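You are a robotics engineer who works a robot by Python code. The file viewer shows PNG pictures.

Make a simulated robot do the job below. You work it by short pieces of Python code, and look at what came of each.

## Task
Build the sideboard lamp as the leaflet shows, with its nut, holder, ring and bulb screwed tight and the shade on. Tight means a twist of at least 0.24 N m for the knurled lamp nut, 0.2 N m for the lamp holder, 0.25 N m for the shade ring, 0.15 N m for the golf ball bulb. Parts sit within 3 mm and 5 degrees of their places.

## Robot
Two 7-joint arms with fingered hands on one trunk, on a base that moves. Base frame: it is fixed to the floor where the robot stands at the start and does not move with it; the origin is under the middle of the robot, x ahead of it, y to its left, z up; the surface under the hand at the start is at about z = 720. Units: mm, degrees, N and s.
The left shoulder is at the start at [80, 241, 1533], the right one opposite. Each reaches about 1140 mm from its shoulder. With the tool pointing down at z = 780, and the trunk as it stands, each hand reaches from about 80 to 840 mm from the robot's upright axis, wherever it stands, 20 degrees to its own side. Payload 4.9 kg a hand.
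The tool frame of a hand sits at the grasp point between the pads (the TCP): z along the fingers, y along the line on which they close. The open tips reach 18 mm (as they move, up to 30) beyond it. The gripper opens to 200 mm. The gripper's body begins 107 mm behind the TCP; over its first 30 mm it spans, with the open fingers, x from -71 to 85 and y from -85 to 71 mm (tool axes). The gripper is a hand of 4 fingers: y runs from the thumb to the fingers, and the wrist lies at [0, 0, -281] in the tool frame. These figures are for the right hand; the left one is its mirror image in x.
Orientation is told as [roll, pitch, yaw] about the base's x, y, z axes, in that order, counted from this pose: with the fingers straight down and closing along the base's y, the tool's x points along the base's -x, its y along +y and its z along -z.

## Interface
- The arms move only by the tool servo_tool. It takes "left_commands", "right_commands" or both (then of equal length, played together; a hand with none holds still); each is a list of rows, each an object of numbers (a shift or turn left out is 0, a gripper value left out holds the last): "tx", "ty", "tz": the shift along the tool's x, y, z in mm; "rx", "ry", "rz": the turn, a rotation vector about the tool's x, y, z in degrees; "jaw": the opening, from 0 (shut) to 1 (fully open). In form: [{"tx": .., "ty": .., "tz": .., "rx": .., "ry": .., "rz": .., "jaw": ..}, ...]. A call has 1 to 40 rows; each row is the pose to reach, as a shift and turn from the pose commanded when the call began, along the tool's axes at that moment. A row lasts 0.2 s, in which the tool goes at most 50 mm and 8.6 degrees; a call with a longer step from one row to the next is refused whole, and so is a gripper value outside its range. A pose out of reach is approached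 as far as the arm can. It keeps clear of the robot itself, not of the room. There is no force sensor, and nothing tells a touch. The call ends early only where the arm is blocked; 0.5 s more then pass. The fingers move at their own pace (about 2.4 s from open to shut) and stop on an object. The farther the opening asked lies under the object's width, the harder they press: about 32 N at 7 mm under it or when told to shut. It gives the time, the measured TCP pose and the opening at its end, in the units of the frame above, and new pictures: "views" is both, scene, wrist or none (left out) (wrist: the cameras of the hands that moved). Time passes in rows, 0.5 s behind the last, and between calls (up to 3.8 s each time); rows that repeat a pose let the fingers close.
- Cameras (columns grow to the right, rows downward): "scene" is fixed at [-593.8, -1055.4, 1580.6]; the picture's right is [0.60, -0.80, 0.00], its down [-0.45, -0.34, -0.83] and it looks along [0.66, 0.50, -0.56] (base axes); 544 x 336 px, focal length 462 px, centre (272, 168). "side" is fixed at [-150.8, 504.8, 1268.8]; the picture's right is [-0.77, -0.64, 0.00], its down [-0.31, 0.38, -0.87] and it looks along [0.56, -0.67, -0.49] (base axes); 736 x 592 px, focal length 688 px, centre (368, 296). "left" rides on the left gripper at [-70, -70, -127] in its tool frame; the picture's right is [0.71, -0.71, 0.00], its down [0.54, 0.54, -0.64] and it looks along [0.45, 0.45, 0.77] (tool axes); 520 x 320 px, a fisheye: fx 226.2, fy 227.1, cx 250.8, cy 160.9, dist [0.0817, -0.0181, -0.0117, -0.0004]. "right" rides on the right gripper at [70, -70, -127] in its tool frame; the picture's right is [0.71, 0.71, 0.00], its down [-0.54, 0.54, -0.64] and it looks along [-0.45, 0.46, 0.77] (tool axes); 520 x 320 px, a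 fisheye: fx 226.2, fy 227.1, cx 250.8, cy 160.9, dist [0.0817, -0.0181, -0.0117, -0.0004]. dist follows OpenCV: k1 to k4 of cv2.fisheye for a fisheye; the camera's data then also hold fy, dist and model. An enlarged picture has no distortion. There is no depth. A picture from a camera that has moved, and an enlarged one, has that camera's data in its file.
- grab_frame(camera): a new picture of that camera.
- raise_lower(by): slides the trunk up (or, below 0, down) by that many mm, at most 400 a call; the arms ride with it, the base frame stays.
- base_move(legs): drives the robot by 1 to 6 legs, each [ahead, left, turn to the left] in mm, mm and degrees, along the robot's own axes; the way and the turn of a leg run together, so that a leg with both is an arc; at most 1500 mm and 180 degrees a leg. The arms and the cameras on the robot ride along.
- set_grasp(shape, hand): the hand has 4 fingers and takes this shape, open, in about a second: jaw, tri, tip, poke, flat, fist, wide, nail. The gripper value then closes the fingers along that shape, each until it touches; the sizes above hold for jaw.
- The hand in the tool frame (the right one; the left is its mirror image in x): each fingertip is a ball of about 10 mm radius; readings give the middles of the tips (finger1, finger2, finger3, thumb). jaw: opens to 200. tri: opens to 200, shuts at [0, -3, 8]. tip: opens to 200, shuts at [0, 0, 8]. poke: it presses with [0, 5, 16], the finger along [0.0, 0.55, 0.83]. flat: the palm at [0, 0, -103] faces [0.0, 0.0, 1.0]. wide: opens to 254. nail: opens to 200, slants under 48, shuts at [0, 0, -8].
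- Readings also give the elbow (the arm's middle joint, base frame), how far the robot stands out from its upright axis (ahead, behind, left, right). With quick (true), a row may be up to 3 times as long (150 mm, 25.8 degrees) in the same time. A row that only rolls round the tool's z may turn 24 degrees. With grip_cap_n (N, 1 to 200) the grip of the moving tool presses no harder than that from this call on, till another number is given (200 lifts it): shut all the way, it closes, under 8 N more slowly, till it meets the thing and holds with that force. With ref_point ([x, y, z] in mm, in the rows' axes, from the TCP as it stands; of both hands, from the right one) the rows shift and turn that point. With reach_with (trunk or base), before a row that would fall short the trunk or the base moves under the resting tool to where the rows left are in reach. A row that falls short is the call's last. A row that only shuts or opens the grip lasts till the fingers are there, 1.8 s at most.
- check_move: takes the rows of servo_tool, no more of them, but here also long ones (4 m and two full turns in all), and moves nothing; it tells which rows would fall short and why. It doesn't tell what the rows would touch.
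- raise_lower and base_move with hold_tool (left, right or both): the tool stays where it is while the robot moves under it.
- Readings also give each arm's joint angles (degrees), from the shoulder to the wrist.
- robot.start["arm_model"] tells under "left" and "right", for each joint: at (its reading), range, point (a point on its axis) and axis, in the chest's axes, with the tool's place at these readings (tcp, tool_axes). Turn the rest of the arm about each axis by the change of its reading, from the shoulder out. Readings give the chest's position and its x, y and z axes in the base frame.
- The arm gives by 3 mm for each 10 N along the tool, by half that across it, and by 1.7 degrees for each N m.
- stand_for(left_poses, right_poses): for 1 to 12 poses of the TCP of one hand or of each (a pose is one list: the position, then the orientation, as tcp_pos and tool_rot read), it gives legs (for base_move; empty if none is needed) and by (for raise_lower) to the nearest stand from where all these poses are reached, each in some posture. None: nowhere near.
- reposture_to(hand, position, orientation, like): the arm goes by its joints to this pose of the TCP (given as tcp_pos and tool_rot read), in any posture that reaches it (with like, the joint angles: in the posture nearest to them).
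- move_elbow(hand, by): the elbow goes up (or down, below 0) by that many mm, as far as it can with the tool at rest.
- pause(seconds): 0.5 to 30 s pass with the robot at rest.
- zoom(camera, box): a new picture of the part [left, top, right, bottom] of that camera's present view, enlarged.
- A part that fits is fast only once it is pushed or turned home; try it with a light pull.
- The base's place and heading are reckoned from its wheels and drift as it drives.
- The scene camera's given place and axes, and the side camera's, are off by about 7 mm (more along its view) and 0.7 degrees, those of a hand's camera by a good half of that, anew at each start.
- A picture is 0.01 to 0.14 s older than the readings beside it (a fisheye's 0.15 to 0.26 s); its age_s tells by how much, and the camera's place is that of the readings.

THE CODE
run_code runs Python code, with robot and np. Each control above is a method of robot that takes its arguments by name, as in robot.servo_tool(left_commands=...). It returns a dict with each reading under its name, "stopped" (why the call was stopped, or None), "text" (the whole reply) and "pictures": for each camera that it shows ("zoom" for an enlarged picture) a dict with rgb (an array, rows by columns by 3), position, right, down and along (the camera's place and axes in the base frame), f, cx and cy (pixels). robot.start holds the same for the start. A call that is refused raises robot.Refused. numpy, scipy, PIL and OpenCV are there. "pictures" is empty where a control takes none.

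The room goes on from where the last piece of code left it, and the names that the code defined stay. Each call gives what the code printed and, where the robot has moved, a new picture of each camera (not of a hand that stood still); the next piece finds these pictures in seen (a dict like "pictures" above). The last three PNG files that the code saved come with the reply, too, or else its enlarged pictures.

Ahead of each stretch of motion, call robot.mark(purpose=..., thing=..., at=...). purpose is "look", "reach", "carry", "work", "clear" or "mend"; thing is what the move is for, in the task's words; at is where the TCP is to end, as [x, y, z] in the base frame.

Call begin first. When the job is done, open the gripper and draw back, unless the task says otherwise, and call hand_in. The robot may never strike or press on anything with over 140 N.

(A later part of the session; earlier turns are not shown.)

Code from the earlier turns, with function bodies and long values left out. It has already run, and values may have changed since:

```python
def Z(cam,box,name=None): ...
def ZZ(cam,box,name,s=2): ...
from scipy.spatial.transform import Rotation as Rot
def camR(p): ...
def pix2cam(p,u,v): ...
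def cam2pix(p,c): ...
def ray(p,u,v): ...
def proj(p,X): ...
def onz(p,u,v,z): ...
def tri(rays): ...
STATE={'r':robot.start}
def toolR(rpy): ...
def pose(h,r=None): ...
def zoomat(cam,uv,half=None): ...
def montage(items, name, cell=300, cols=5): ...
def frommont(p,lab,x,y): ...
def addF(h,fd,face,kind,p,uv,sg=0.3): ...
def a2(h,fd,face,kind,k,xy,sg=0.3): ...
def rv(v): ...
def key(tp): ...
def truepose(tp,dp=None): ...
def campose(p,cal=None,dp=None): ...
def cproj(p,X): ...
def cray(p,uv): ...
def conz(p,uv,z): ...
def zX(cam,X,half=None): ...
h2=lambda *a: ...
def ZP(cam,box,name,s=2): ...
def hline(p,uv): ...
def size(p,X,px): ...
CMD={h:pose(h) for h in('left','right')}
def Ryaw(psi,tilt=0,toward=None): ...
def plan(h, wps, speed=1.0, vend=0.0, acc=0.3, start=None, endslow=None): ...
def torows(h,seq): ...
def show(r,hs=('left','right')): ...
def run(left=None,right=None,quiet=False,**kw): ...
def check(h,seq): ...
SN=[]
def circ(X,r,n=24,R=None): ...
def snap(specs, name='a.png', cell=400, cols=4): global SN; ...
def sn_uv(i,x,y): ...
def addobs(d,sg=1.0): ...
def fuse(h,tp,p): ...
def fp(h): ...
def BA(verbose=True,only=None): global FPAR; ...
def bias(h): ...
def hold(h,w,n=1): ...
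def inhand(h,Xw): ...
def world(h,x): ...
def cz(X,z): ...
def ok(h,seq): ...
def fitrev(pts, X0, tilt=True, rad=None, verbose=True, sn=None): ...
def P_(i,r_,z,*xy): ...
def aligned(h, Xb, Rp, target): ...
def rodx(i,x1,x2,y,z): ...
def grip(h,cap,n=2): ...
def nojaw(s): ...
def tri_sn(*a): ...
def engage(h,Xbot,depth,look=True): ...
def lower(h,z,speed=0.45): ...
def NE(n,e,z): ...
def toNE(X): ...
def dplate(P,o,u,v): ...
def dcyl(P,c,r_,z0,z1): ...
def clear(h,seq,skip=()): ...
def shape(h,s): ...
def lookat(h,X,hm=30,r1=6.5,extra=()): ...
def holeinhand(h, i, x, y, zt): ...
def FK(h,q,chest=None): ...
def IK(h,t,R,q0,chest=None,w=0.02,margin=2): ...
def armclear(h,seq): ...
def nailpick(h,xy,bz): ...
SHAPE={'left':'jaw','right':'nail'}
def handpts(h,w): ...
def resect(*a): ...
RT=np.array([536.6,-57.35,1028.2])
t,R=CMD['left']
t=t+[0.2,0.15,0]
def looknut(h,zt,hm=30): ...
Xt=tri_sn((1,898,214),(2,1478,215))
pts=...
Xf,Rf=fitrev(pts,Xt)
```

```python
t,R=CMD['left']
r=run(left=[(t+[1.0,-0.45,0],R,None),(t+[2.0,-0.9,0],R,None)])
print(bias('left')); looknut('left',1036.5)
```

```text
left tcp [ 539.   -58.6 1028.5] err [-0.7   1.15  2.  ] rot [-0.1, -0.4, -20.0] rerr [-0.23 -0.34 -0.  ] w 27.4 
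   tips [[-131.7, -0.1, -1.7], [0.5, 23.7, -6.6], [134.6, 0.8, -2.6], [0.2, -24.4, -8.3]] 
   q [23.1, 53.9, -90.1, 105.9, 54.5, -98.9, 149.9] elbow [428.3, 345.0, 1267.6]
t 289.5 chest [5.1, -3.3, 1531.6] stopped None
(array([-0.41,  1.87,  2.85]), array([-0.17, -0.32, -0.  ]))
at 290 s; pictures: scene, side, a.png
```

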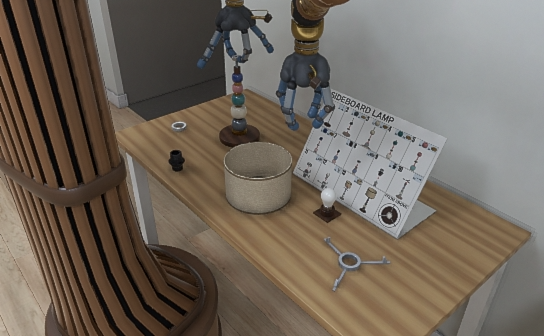

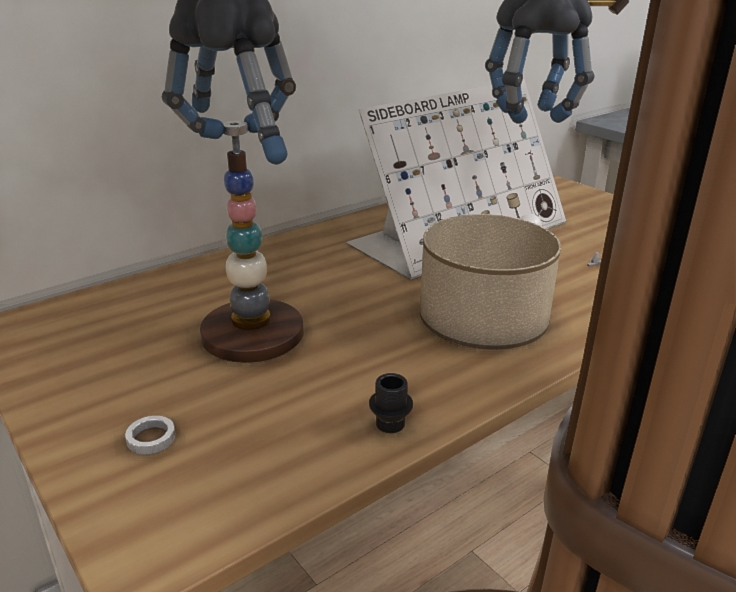

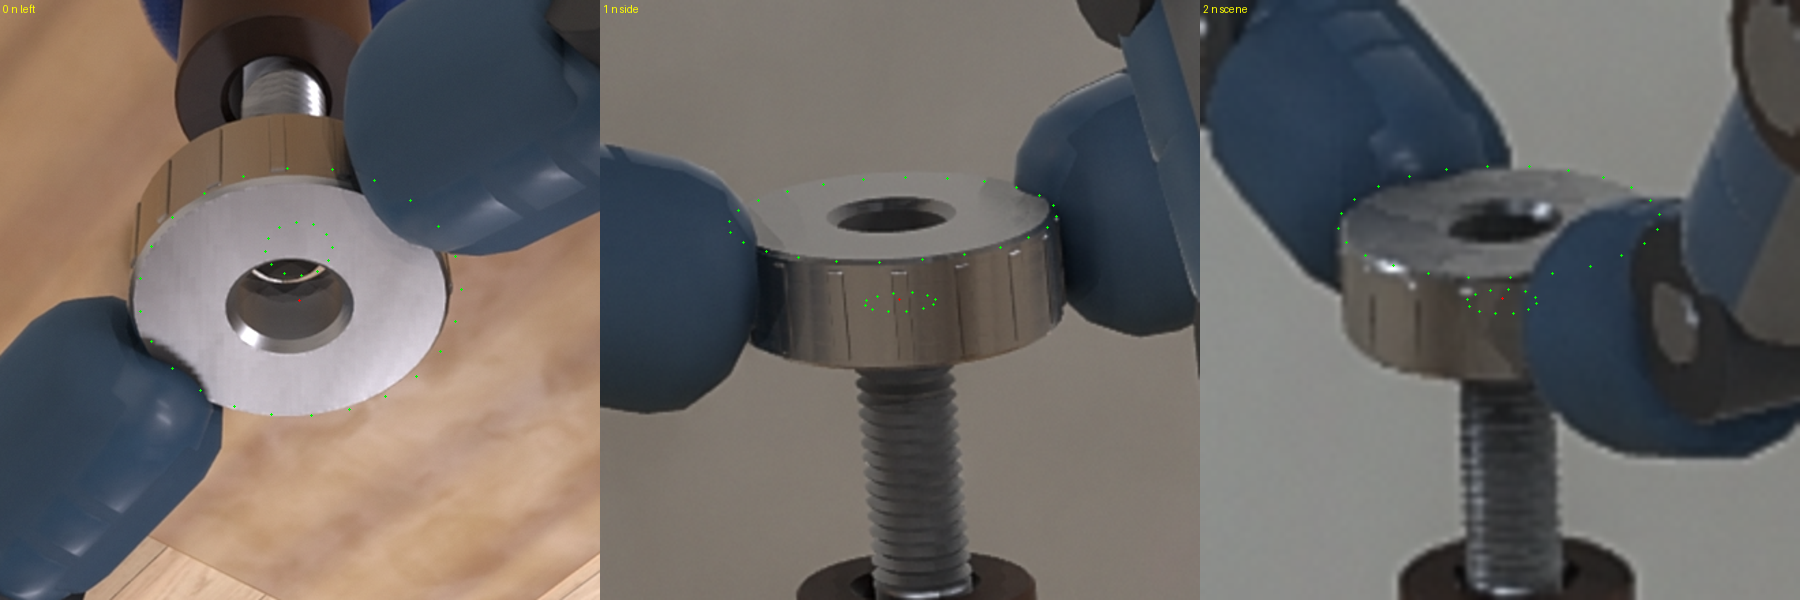

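```python
print(holeinhand('left',0,290,305,-8.3))
def twist(h,deg,dz=0,step=24,piv=(0,0),w=None,ease=True,start=None):
    # deg>0 clockwise seen from above (about +tool z); dz: total descent; piv: pivot in tool xy
    t,R=start or CMD[h]; p=np.r_[piv,0.]; c=t+R@p
    a=abs(deg); st=[]
    if ease and a>2.5*step:
        rest=a-step*1.0; n=int(np.ceil(rest/step-1e-9)); st=[step*.5]+[rest/n]*n+[step*.5]
    else:
        n=int(np.ceil(a/step-1e-9)); st=[a/n]*n
    out=[]
    for q in np.cumsum(st):
        Rn=R@rv([0,0,np.sign(deg)*q]); out.append((c-Rn@p-np.array([0,0,dz*q/a]),Rn,None if w is None else w/200))
    return out
robot.mark(purpose='work',thing='knurled lamp nut',at=[537,-57,1026])
try:
    r=run(left=twist('left',140,dz=1.0,step=16,piv=(1.5,0)))
    print(bias('left')); looknut('left',1036.5)
except robot.Refused as e: print('REF',e)
```

```text
[ 1.7   0.04 -8.3 ]
left tcp [ 535.8  -57.9 1026.1] err [-1.08  1.85  0.6 ] rot [0.0, 0.1, -159.8] rerr [ 0.03 -0.09  0.2 ] w 27.4 
   tips [[-121.4, -0.1, 4.9], [0.1, 23.1, -8.5], [122.1, -0.4, 2.6], [0.2, -24.4, -8.3]] 
   q [19.8, 74.3, -106.5, 106.1, 69.8, -79.1, 20.8] elbow [493.6, 347.8, 1402.8]
t 292.0 chest [4.3, -4.0, 1534.2] stopped None
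(array([-1.09,  1.74,  1.51]), array([ 0.01, -0.08,  0.26]))
at 292 s; pictures: scene, left, side, a.png
```

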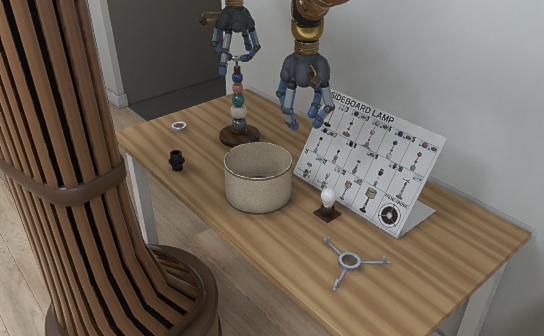

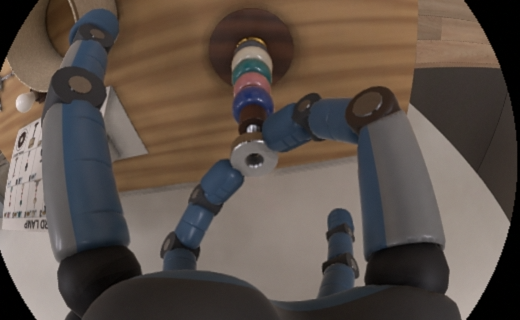

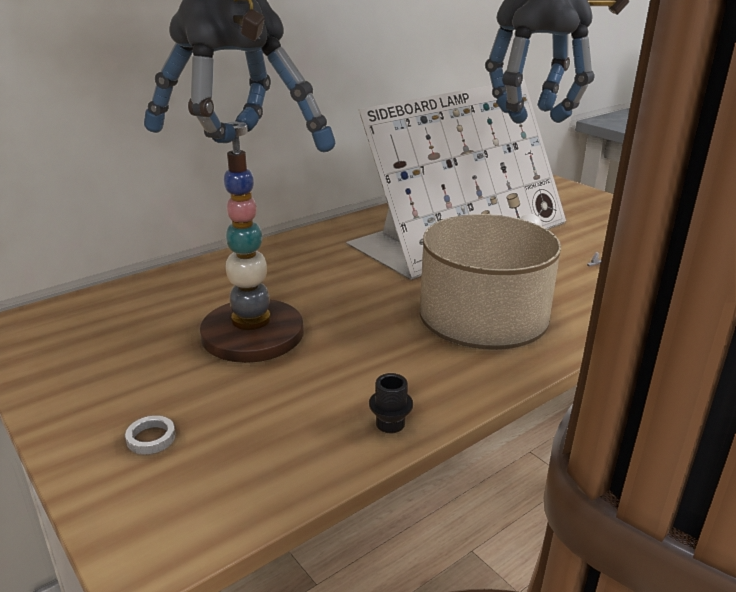

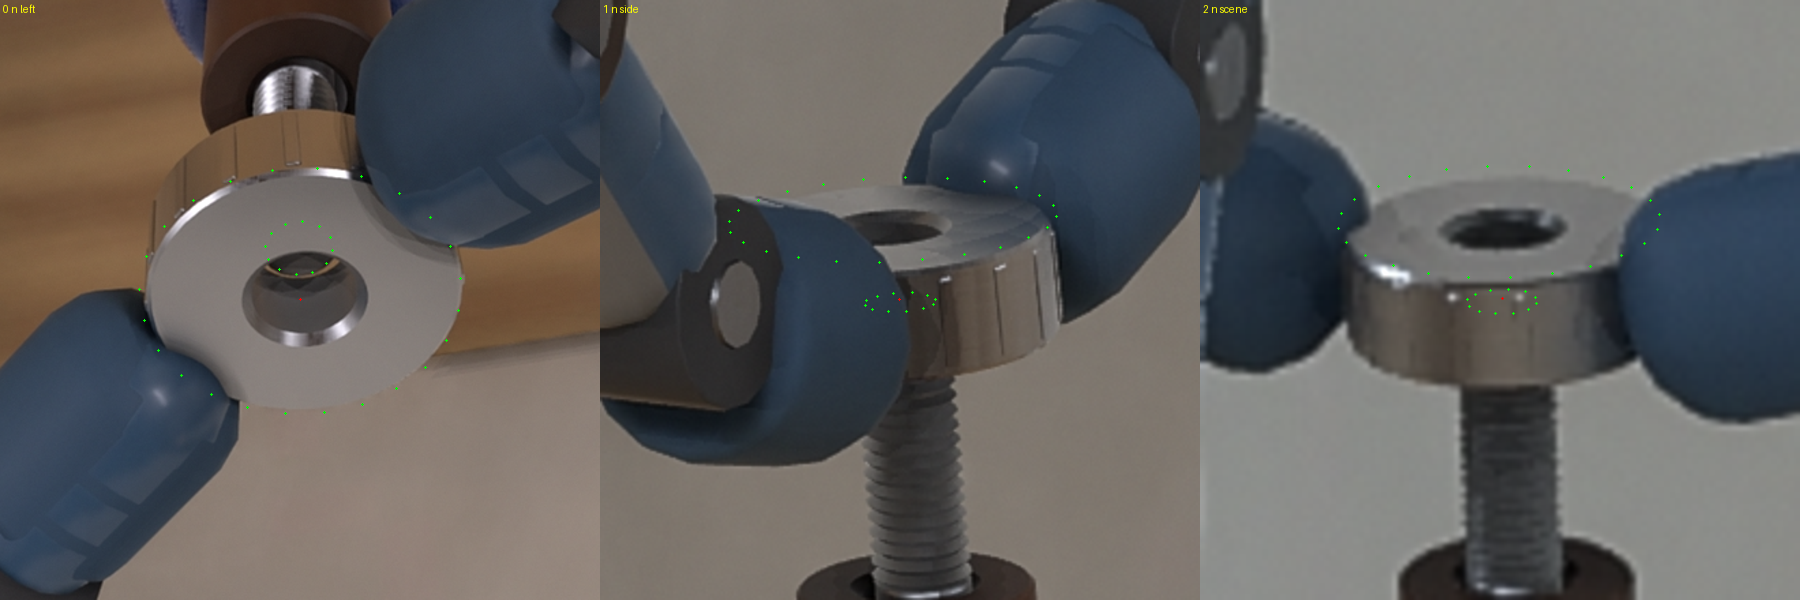

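```python
Xa=tri_sn((1,888,227),(2,1503,229))
AL="%s joints allow a turn about the tool's z of"
print(STATE['r'].get(AL%'left'))
r=run(left=twist('left',180,dz=1.0,step=20,piv=(1.5,0)))
print(r.get(AL%'left')); print(bias('left')); looknut('left',1035.3)
```

```text
tri [ 537.27  -57.23 1035.55] [0.1, 0.1]
[190.0, -180.0]
left tcp [ 539.1  -56.5 1024.8] err [-0.6   2.22  0.3 ] rot [-0.1, 0.1, 20.1] rerr [-0.13  0.06  0.1 ] w 26.2 
   tips [[-122.4, -1.0, 3.2], [0.8, 23.2, -7.8], [121.9, -0.6, 3.6], [0.2, -23.4, -8.5]] 
   q [14.0, 88.6, -118.7, 105.8, 79.7, -62.6, -155.2] elbow [520.4, 315.8, 1499.4]
t 294.5 chest [4.4, -3.7, 1533.4] stopped None
[10.0, -360.0]
(array([-0.79,  2.63,  0.87]), array([-0.13,  0.02,  0.15]))
at 294 s; pictures: scene, left, side, a.png
```

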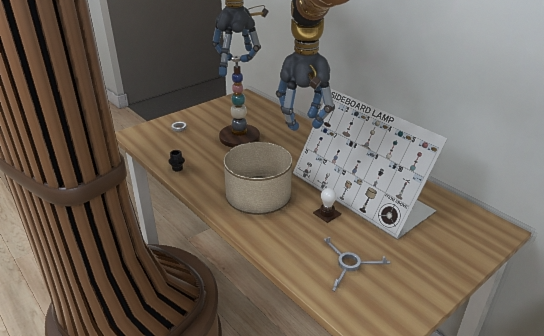

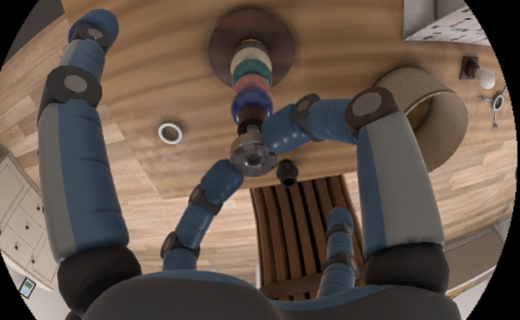

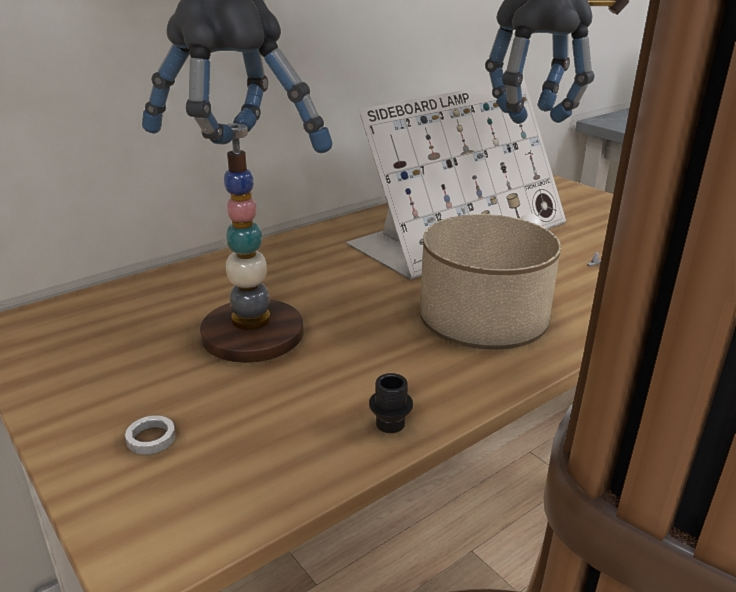

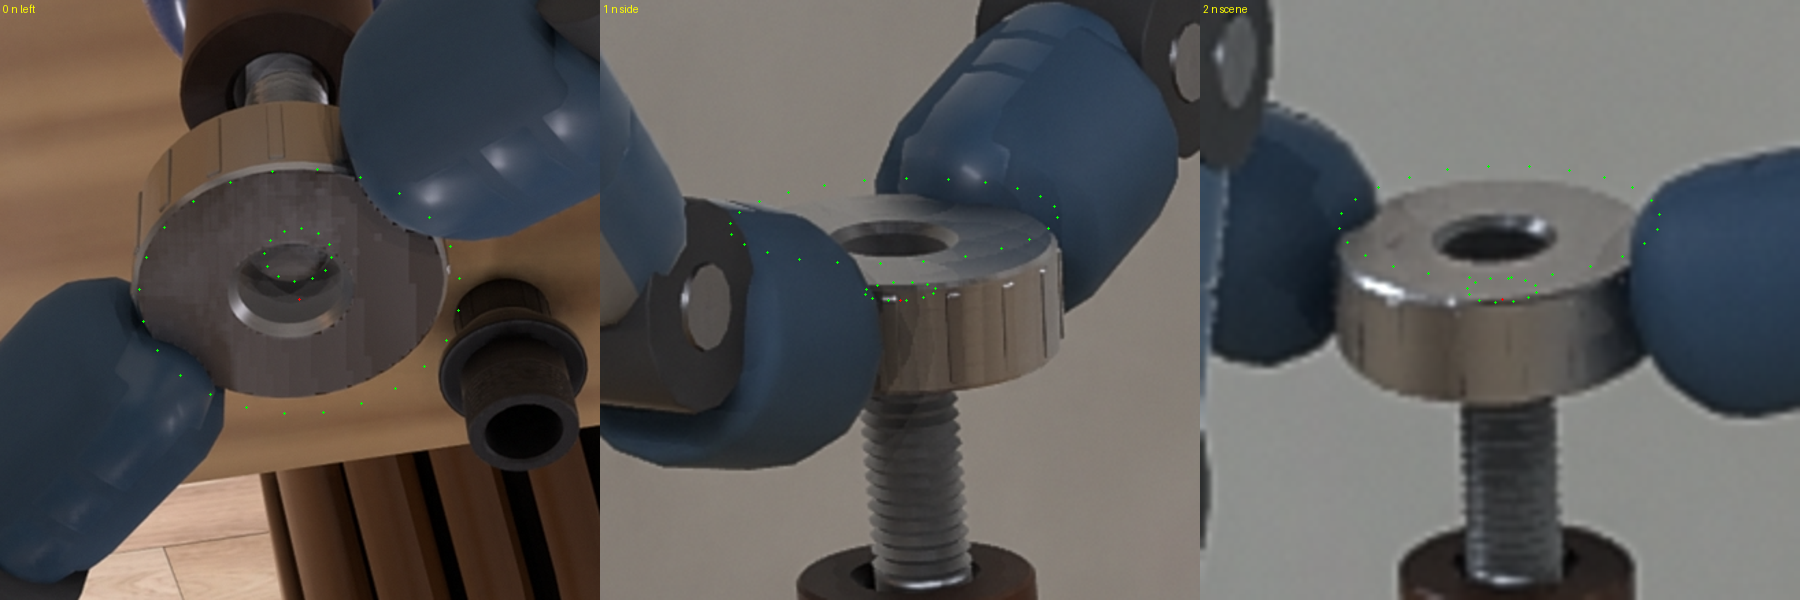

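```python
Xb=tri_sn((1,893,241),(2,1494,240)); print(Xa-Xb)
pts=P_(1,6.3,0,(959,240),(895,220),(895,261))+P_(2,6.3,0,(1432,243),(1557,236),(1494,214),(1494,267))+P_(1,16,-10.5,(920,392),(1030,366))+P_(2,16,-10.5,(1490,404),(1365,368),(1610,374))+P_(1,15.5,0,(900,194),(920,284),(1056,238))+P_(2,15.5,0,(1340,250),(1500,180),(1480,302))
Xf,Rf=fitrev(pts,Xb); print('bottom',Xf-Rf[:,2]*11)
```

```text
tri [ 536.3   -56.77 1033.39] [0.0, 0.0]
[ 0.97 -0.46  2.17]
fit [ 536.19  -57.02 1033.59    0.23   -2.5 ] res [ 0.09 -0.04 -0.32 -0.    0.13 -0.04 -0.38 -0.02  0.56 -0.22  0.76  0.57  0.03  0.07 -0.17  0.01  0.09 -0.27]
bottom [ 536.67  -56.97 1022.6 ]
at 294 s; pictures: none, as the robot has not moved
```

```python
def torows(h,seq):
    t0,R0=CMD[h]; rows=[]; prev=np.zeros(3)
    for t,R,j in seq:
        d=R0.T@(t-t0); r=np.degrees(Rot.from_matrix(R0.T@R).as_rotvec()); a=np.linalg.norm(r)
        if a>1e-3:
            c=[r,r*(a-360)/a]; r=min(c,key=lambda v:np.linalg.norm(v-prev))
        prev=r
        row=dict(tx=d[0],ty=d[1],tz=d[2],rx=r[0],ry=r[1],rz=r[2]); row={k:round(float(v),4) for k,v in row.items()}
        if j is not None: row['jaw']=round(min(max(j,0),1),4)
        rows.append(row)
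    return rows
def windback(h,deg,pos,w,start=None,step=24):
    t0,R0=start or CMD[h]; s=twist(h,-deg,step=step,start=(t0,R0)); n=len(s)
    return [(t0+(np.array(pos,float)-t0)*(i+1)/n,R,w/200) for i,(t,R,j) in enumerate(s)]
r=run(left=hold('left',46),quiet=True)
r=shape('left','jaw'); SHAPE['left']='jaw'
s=windback('left',320,[537.5,-59.5,1035],44)
r=run(left=s); print(r.get(AL%'left')); print(bias('left')); looknut('left',1033.5,hm=36)
```

```text
left tcp [ 539.6  -56.8 1025.1] err [-0.1   1.92  0.6 ] rot [0.0, 0.1, 20.1] rerr [-0.03  0.09  0.1 ] w 193.1 
   tips [[-111.0, -0.5, 8.6], [0.2, 107.2, 8.6], [109.6, 0.0, 8.1], [-0.4, -107.1, 8.8]] 
   q [14.0, 88.6, -118.7, 105.6, 79.8, -62.7, -155.3] elbow [520.4, 315.8, 1499.4]
t 296.9 chest [4.3, -3.6, 1533.4] stopped None
left tcp [ 536.8  -58.2 1036.1] err [-0.7  1.3  1.1] rot [-0.1, -0.1, -19.9] rerr [-0.13 -0.06  0.1 ] w 42.8 
   tips [[-31.2, -0.1, 8.6], [0.2, 30.6, 7.1], [31.4, 0.1, 8.1], [0.3, -31.9, 7.9]] 
   q [23.0, 56.1, -91.2, 106.6, 56.8, -97.9, 151.6] elbow [434.7, 347.4, 1284.0]
t 300.6 chest [4.6, -2.8, 1532.8] stopped None
[330.0, -30.0]
(array([-0.76,  1.28,  1.32]), array([-0.13, -0.07,  0.09]))
at 301 s; pictures: scene, left, side, a.png
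```

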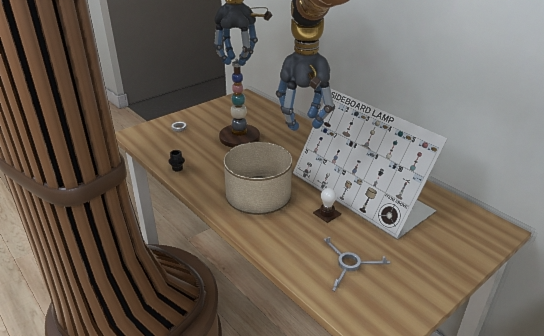

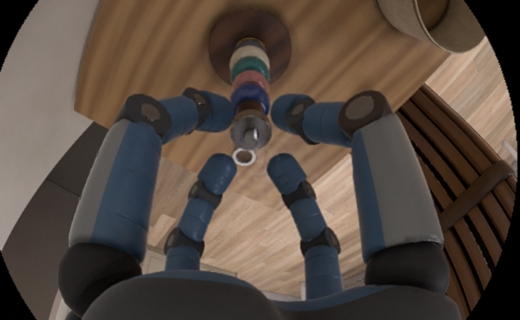

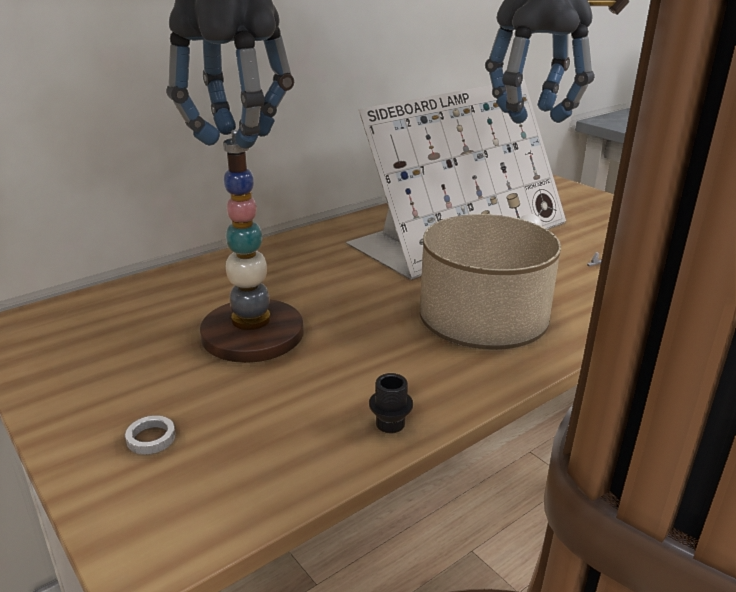

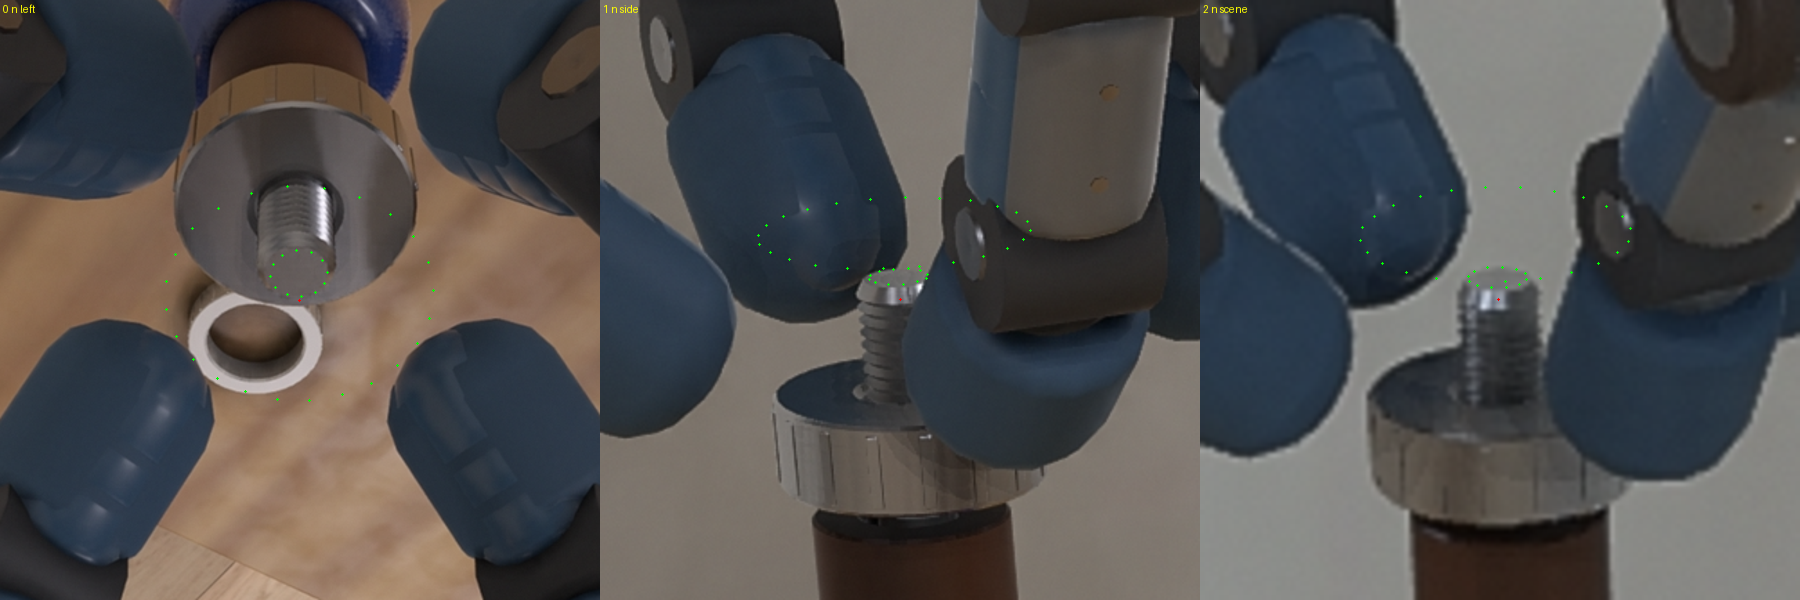

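```python
pts=P_(1,16,-10.5,(900,517),(790,493),(1030,488))+P_(2,16,-10.5,(1500,525),(1390,497),(1600,505))+P_(1,15.5,0,(774,398),(860,359),(880,430))+P_(2,15.5,0,(1368,401),(1450,352),(1480,440))
Xf,Rf=fitrev(pts,np.r_[RT[:2],1014]); print('bottom',Xf-Rf[:,2]*11)
print(tri_sn((1,895,277),(2,1499,278)))
snap([('side','n',np.r_[RT[:2],1003],22,[circ(np.r_[RT[:2],999],12,24),circ(Xf-[0,0,11],16,24)]),('scene','n',np.r_[RT[:2],1003],22,[circ(np.r_[RT[:2],999],12,24),circ(Xf-[0,0,11],16,24)]),('side','base',np.r_[RT[:2],746],90)],cell=600)
BASE0=SN[2][1]
```

```text
fit [ 536.66  -57.25 1014.31   -0.59   -0.41] res [ 0.07  0.4   0.44 -0.24  0.52  0.07 -0.3   0.03  0.01 -0.52  0.4  -0.4 ]
bottom [ 536.74  -57.36 1003.31]
tri [ 537.06  -57.24 1028.05] [0.1, 0.1]
[ 537.06  -57.24 1028.05]
at 301 s; pictures: a.png
```

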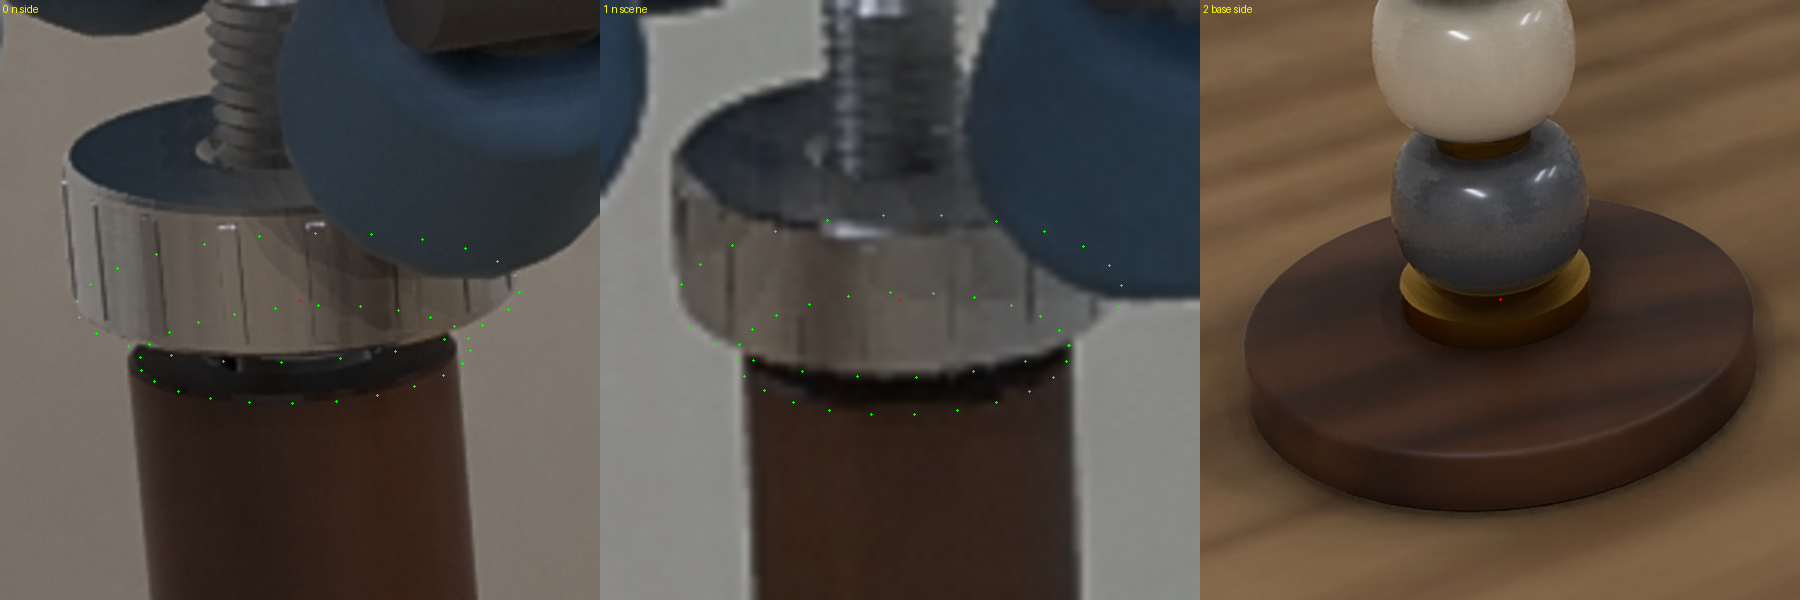

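```python
robot.mark(purpose='work',thing='knurled lamp nut',at=[537,-58,1015])
t,R=CMD['left']; p=np.array([537.5,-59.1,1016.0])
s=nojaw(plan('left',[(p,None,None)],speed=0.3))
s+=[(p,R,0),(p,R,0)]
s+=twist('left',320,dz=1.8,start=(p,R))
r=run(left=s,grip_cap_n=10); print(bias('left'))
def lookgap(z=1005,hm=26,h=None,r_=16):
    X=np.r_[RT[:2],z]; ov=[circ(np.r_[RT[:2],999.4],11.5,24),circ(RT,3.5,12)]
    snap(([(h,'n',X+[0,0,8],hm,ov)] if h else [])+[('side','n',X+[0,0,4],hm,ov),('scene','n',X+[0,0,4],hm,ov)],cell=600)
lookgap(h='left')
```

```text
left tcp [ 536.7  -58.1 1017.1] err [-0.8  1.   2.9] rot [-0.3, 0.1, 20.0] rerr [-0.32 -0.01  0.  ] w 24.3 
   tips [[-22.6, -0.4, 7.6], [0.5, 22.9, 8.6], [22.3, -0.2, 7.6], [0.3, -20.7, 9.2]] 
   q [12.9, 88.9, -120.6, 105.2, 79.7, -60.6, -154.7] elbow [521.8, 306.8, 1507.7]
t 306.4 chest [4.7, -3.5, 1535.4] stopped None
(array([-0.95,  1.63,  1.98]), array([-0.27, -0.03, -0.08]))
at 306 s; pictures: scene, left, side, a.png
```

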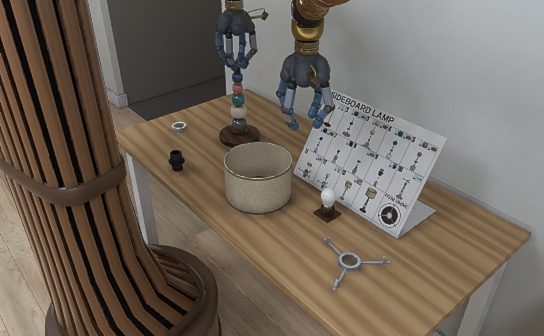

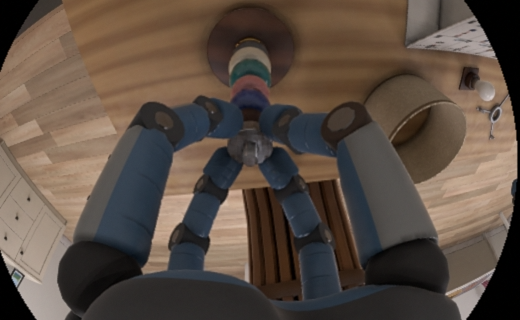

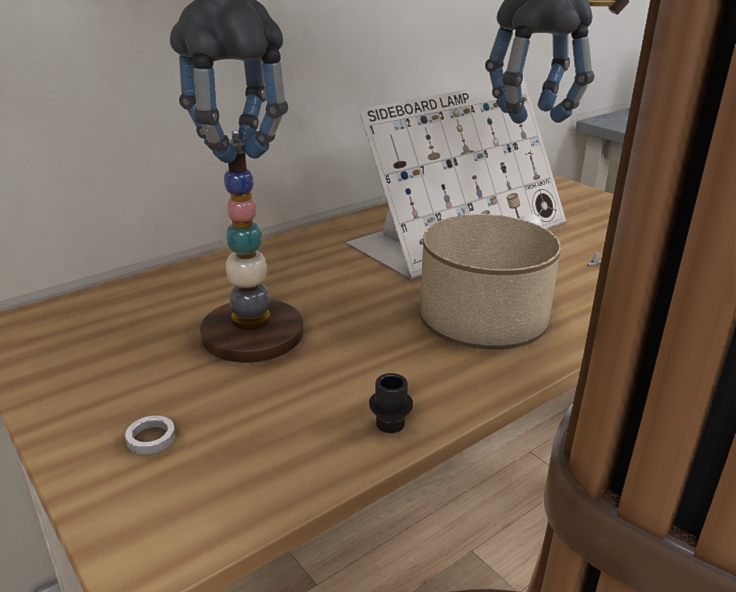

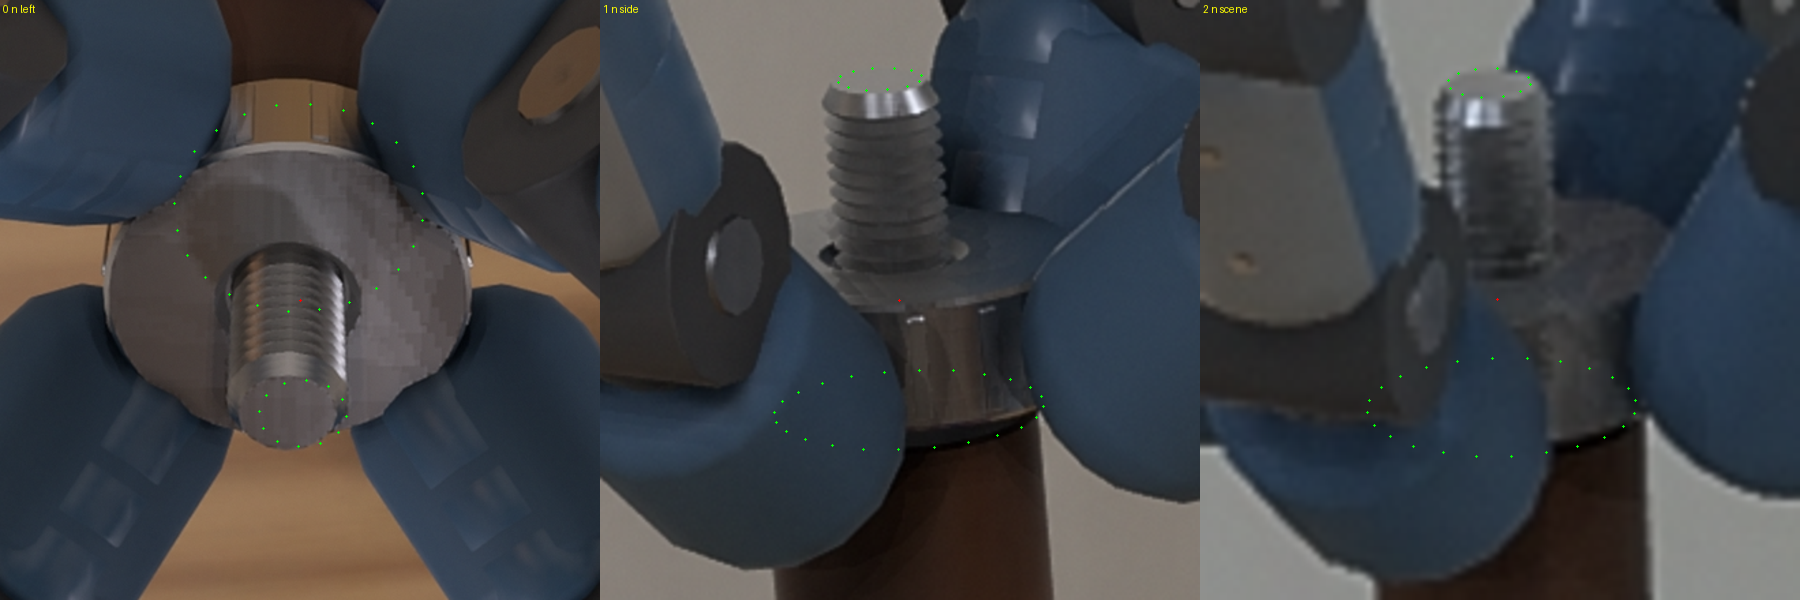

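```python
def zon(i,x,y):
    o,d=cray(SN[i][1],sn_uv(i,x,y)); s=((RT[:2]-o[:2])@d[:2])/(d[:2]@d[:2]); P=o+s*d; return round(P[2],2),round(float(np.linalg.norm(P[:2]-RT[:2])),2)
print(zon(1,894,252),zon(1,880,79),zon(2,1490,83))
pts=P_(1,16,-10.5,(950,422),(1020,408))+P_(2,16,-10.5,(1560,441),(1630,424))+P_(1,15.5,0,(920,305),(1000,296),(1000,213))+P_(2,15.5,0,(1600,203))+P_(1,6.3,0,(818,255),(970,249),(895,273))
Xf,Rf=fitrev(pts,np.r_[RT[:2],1013],tilt=False)
```

```text
(np.float64(1013.24), 0.12) (np.float64(1028.2), 0.0) (np.float64(1028.16), 0.05)
fit [ 537.42  -57.87 1012.75    0.      0.  ] res [ 0.3   0.38 -0.12  0.09 -0.02 -0.29  0.31  0.37 -0.19 -0.16  0.2 ]
at 306 s; pictures: none, as the robot has not moved
```

```python
def cycle(h,back,deg,pos,wopen,feed,cap,quiet=False,step=24):
    t,R=CMD[h]; s=[(t,R,wopen/200)]
    s+=windback(h,back,pos,wopen); t,R,_=s[-1]
    s+=[(t,R,0),(t,R,0)]
    if deg: s+=twist(h,deg,dz=feed,start=(t,R),step=step)
    return run(**{h:s},grip_cap_n=cap,quiet=quiet)
r=cycle('left',320,320,[537.5,-59.1,1014.6],41,1.35,10); print(bias('left'))
lookgap(h='left')
```

```text
left tcp [ 536.5  -58.4 1013.9] err [-1.    0.7   0.65] rot [0.0, -0.1, 19.9] rerr [ 0.03 -0.09 -0.1 ] w 26.4 
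   tips [[-22.6, -0.4, 7.6], [0.5, 22.9, 8.6], [22.4, 0.3, 7.7], [-0.1, -22.5, 7.9]] 
   q [12.5, 89.1, -121.0, 105.0, 79.8, -60.4, -154.6] elbow [525.9, 303.6, 1507.2]
t 315.4 chest [5.2, -3.8, 1535.2] stopped None
(array([-0.94,  1.31,  1.11]), array([ 0.03, -0.07, -0.14]))
at 315 s; pictures: scene, side, a.png
```

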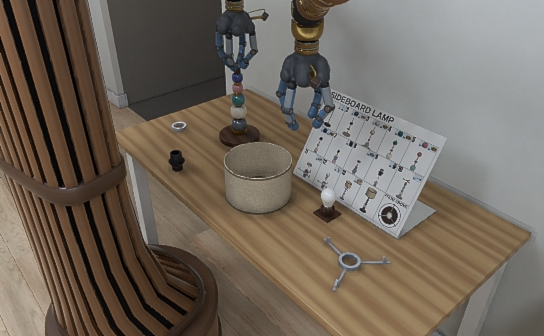

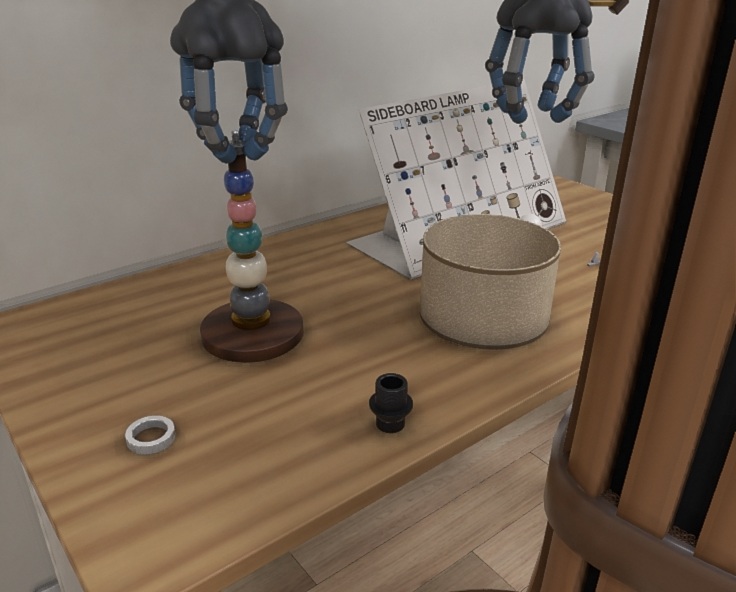

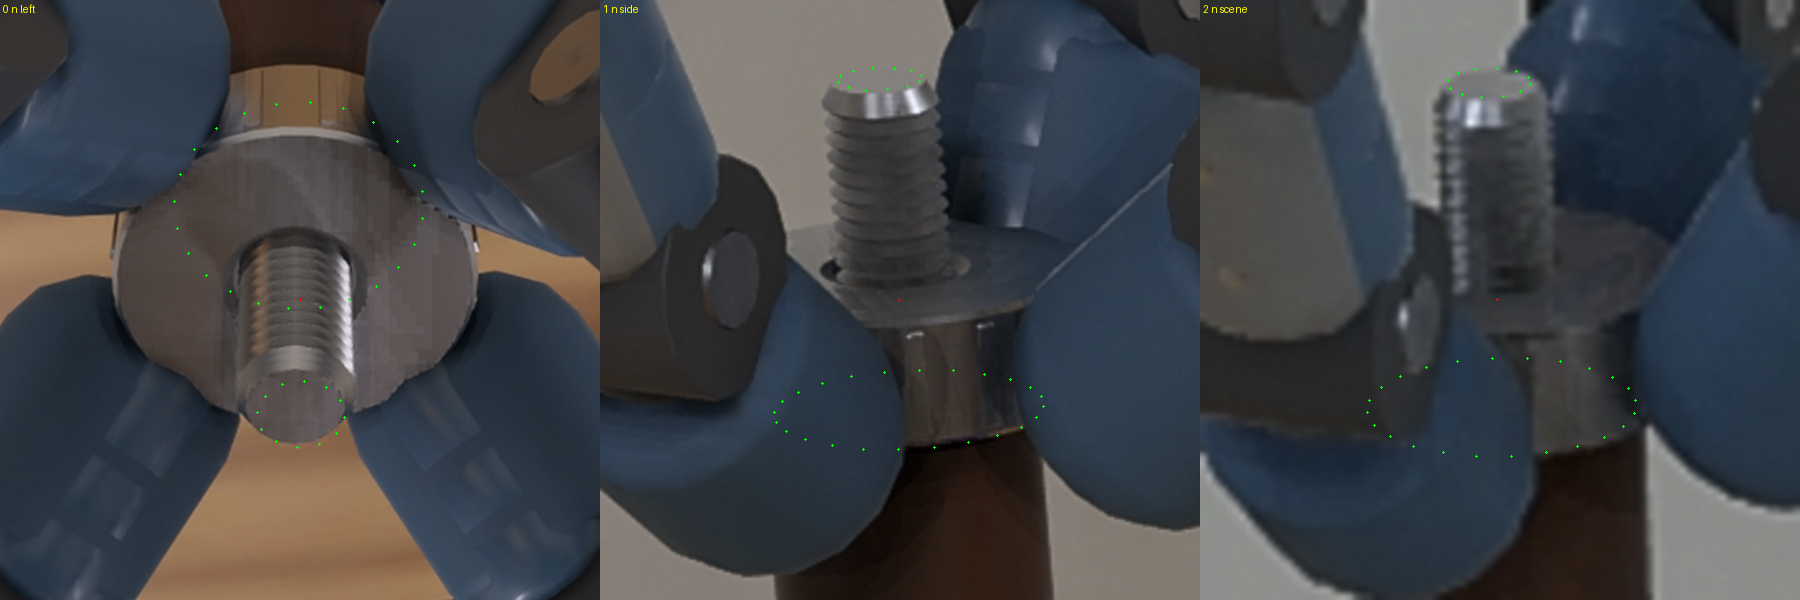

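```python
print(zon(1,895,268))
import cv2
def basepolar(p=None):
    if p is None:
        snap([('side','base',np.r_[RT[:2],746],90)],name='base.png',cell=500); p=SN[0][1]
    a=np.radians(np.arange(0,360,0.5)); rr=np.arange(40,71,1.0)
    X=np.array([[RT[0]+r_*np.cos(q),RT[1]+r_*np.sin(q),746] for r_ in rr for q in a])
    uv=np.asarray(cproj(p,X)).reshape(len(rr),len(a),2).astype(np.float32)
    g=cv2.GaussianBlur(p['rgb'].astype(np.float32).mean(2),(0,0),2)
    return np.log(cv2.remap(g,uv[...,0],uv[...,1],cv2.INTER_LINEAR)+5)
BP0=basepolar(BASE0)
def baseturn():
    B=basepolar(); a=np.arange(0,360,0.5); m=np.abs((a-321+180)%360-180)>62
    hp=lambda Z:Z-cv2.GaussianBlur(np.tile(Z,(1,3)),(0,0),sigmaX=30,sigmaY=0.1)[:,720:1440]
    A=hp(BP0); B=hp(B); sc=[]
    for k in range(-360,360):
        mm=m&np.roll(m,-k); sc.append(np.corrcoef(A[:,mm].ravel(),np.roll(B,-k,1)[:,mm].ravel())[0,1])
    k=int(np.argmax(sc)); return (k-360)*0.5,round(sc[k],2)
print('base',baseturn())
r=cycle('left',320,320,[537.5,-59.1,1013.4],41,1.35,10); print(bias('left')); print('base',baseturn())
lookgap(h='left')
```

```text
(np.float64(1011.85), 0.15)
base (0.0, np.float64(1.0))
left tcp [ 536.2  -57.9 1013. ] err [-1.3   1.2   0.95] rot [-0.1, -0.1, 19.9] rerr [-0.06 -0.13 -0.1 ] w 27.4 
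   tips [[-23.0, -0.9, 8.3], [-1.5, 22.5, 7.9], [21.2, -0.7, 7.6], [-0.2, -23.6, 6.9]] 
   q [12.5, 89.6, -121.2, 105.2, 80.2, -59.9, -154.5] elbow [524.2, 303.3, 1507.9]
t 324.9 chest [5.7, -3.9, 1532.0] stopped None
(array([-0.95,  1.36,  1.33]), array([-0.06, -0.12, -0.07]))
base (0.0, np.float64(1.0))
at 325 s; pictures: scene, side, base.png, a.png
```

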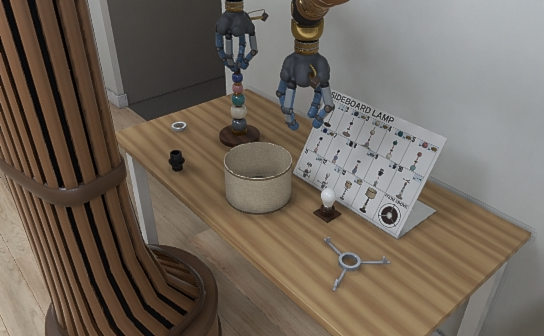

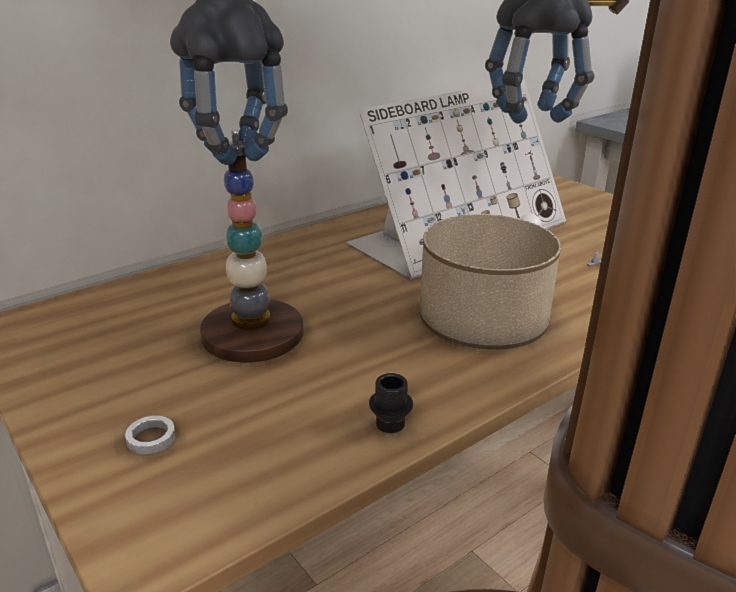

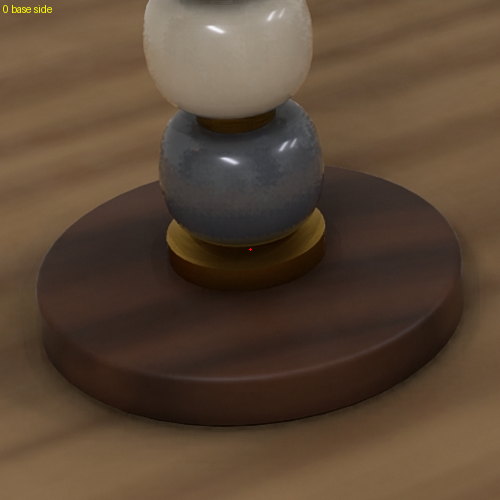

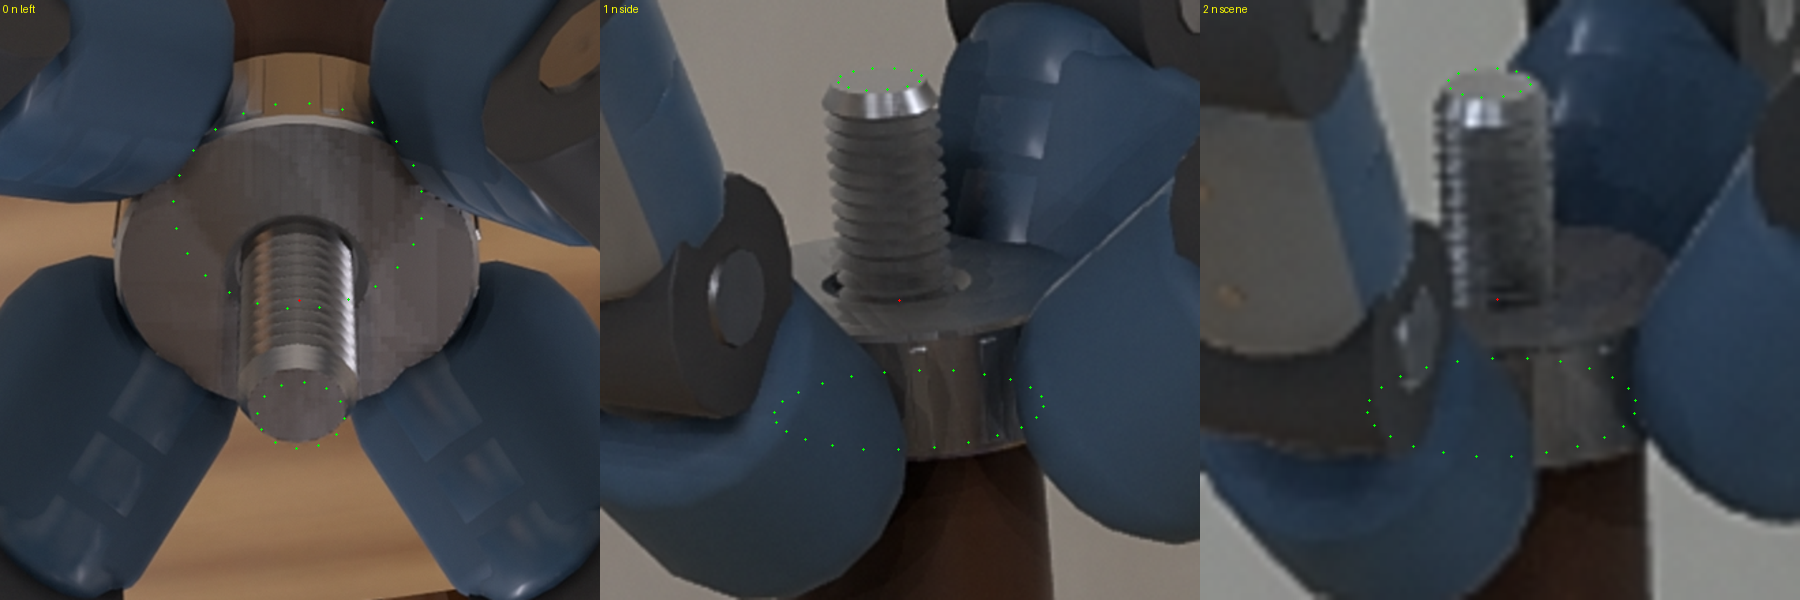

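```python
def yawerr(h,r=None):
    r=r or STATE['r']; Rm=rotof(r[h+'_tool_rot']) if 'rotof' in globals() else None
    return Rm
```

```text
at 325 s; pictures: none, as the robot has not moved
```

```python
def yawerr(h):
    t,R=pose(h); return float(np.degrees(Rot.from_matrix(R@CMD[h][1].T).as_rotvec())[2])
def tang(h):
    T=np.array(STATE['r'][h+'_fingertips']); 
    return float(np.mean([(p[1]*np.sign(p[0]) if abs(p[0])>abs(p[1]) else -p[0]*np.sign(p[1])) for p in T]))
def creep(h,steps,lead,thr=0.3,cap=None):
    tot=0
    for d in steps:
        kw={} if cap is None else dict(grip_cap_n=cap)
        r=run(**{h:twist(h,d,dz=lead*d/360,step=12,ease=False)},quiet=True,**kw); tot+=d
        e=yawerr(h); print(tot,'yawerr %.2f tang %.2f'%(e,tang(h)),'w',r[h+'_grip_width'],'q7',r[h+'_joint angles'][6])
        if e>thr or r['stopped']: break
    return tot
r=cycle('left',320,40,[537.5,-59.1,1012.4],41,0.15,14,quiet=True,step=15); print(yawerr('left'),tang('left'))
if yawerr('left')<0.3: creep('left',[20]*8,1.5)
print('base',baseturn()); lookgap(h='left')
```

```text
-8.726646263846625e-05 -0.625
20 yawerr -0.10 tang -0.15 w 26.1 q7 96.7
40 yawerr 0.20 tang -0.47 w 26.1 q7 78.1
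60 yawerr 0.30 tang -0.22 w 26.1 q7 59.3
80 yawerr 0.00 tang -0.22 w 26.0 q7 40.0
100 yawerr -0.10 tang -0.30 w 26.0 q7 20.8
120 yawerr 0.10 tang -0.42 w 26.2 q7 1.8
140 yawerr 0.30 tang -0.55 w 26.1 q7 -17.5
base (0.0, np.float64(1.0))
at 337 s; pictures: scene, left, side, base.png, a.png
```

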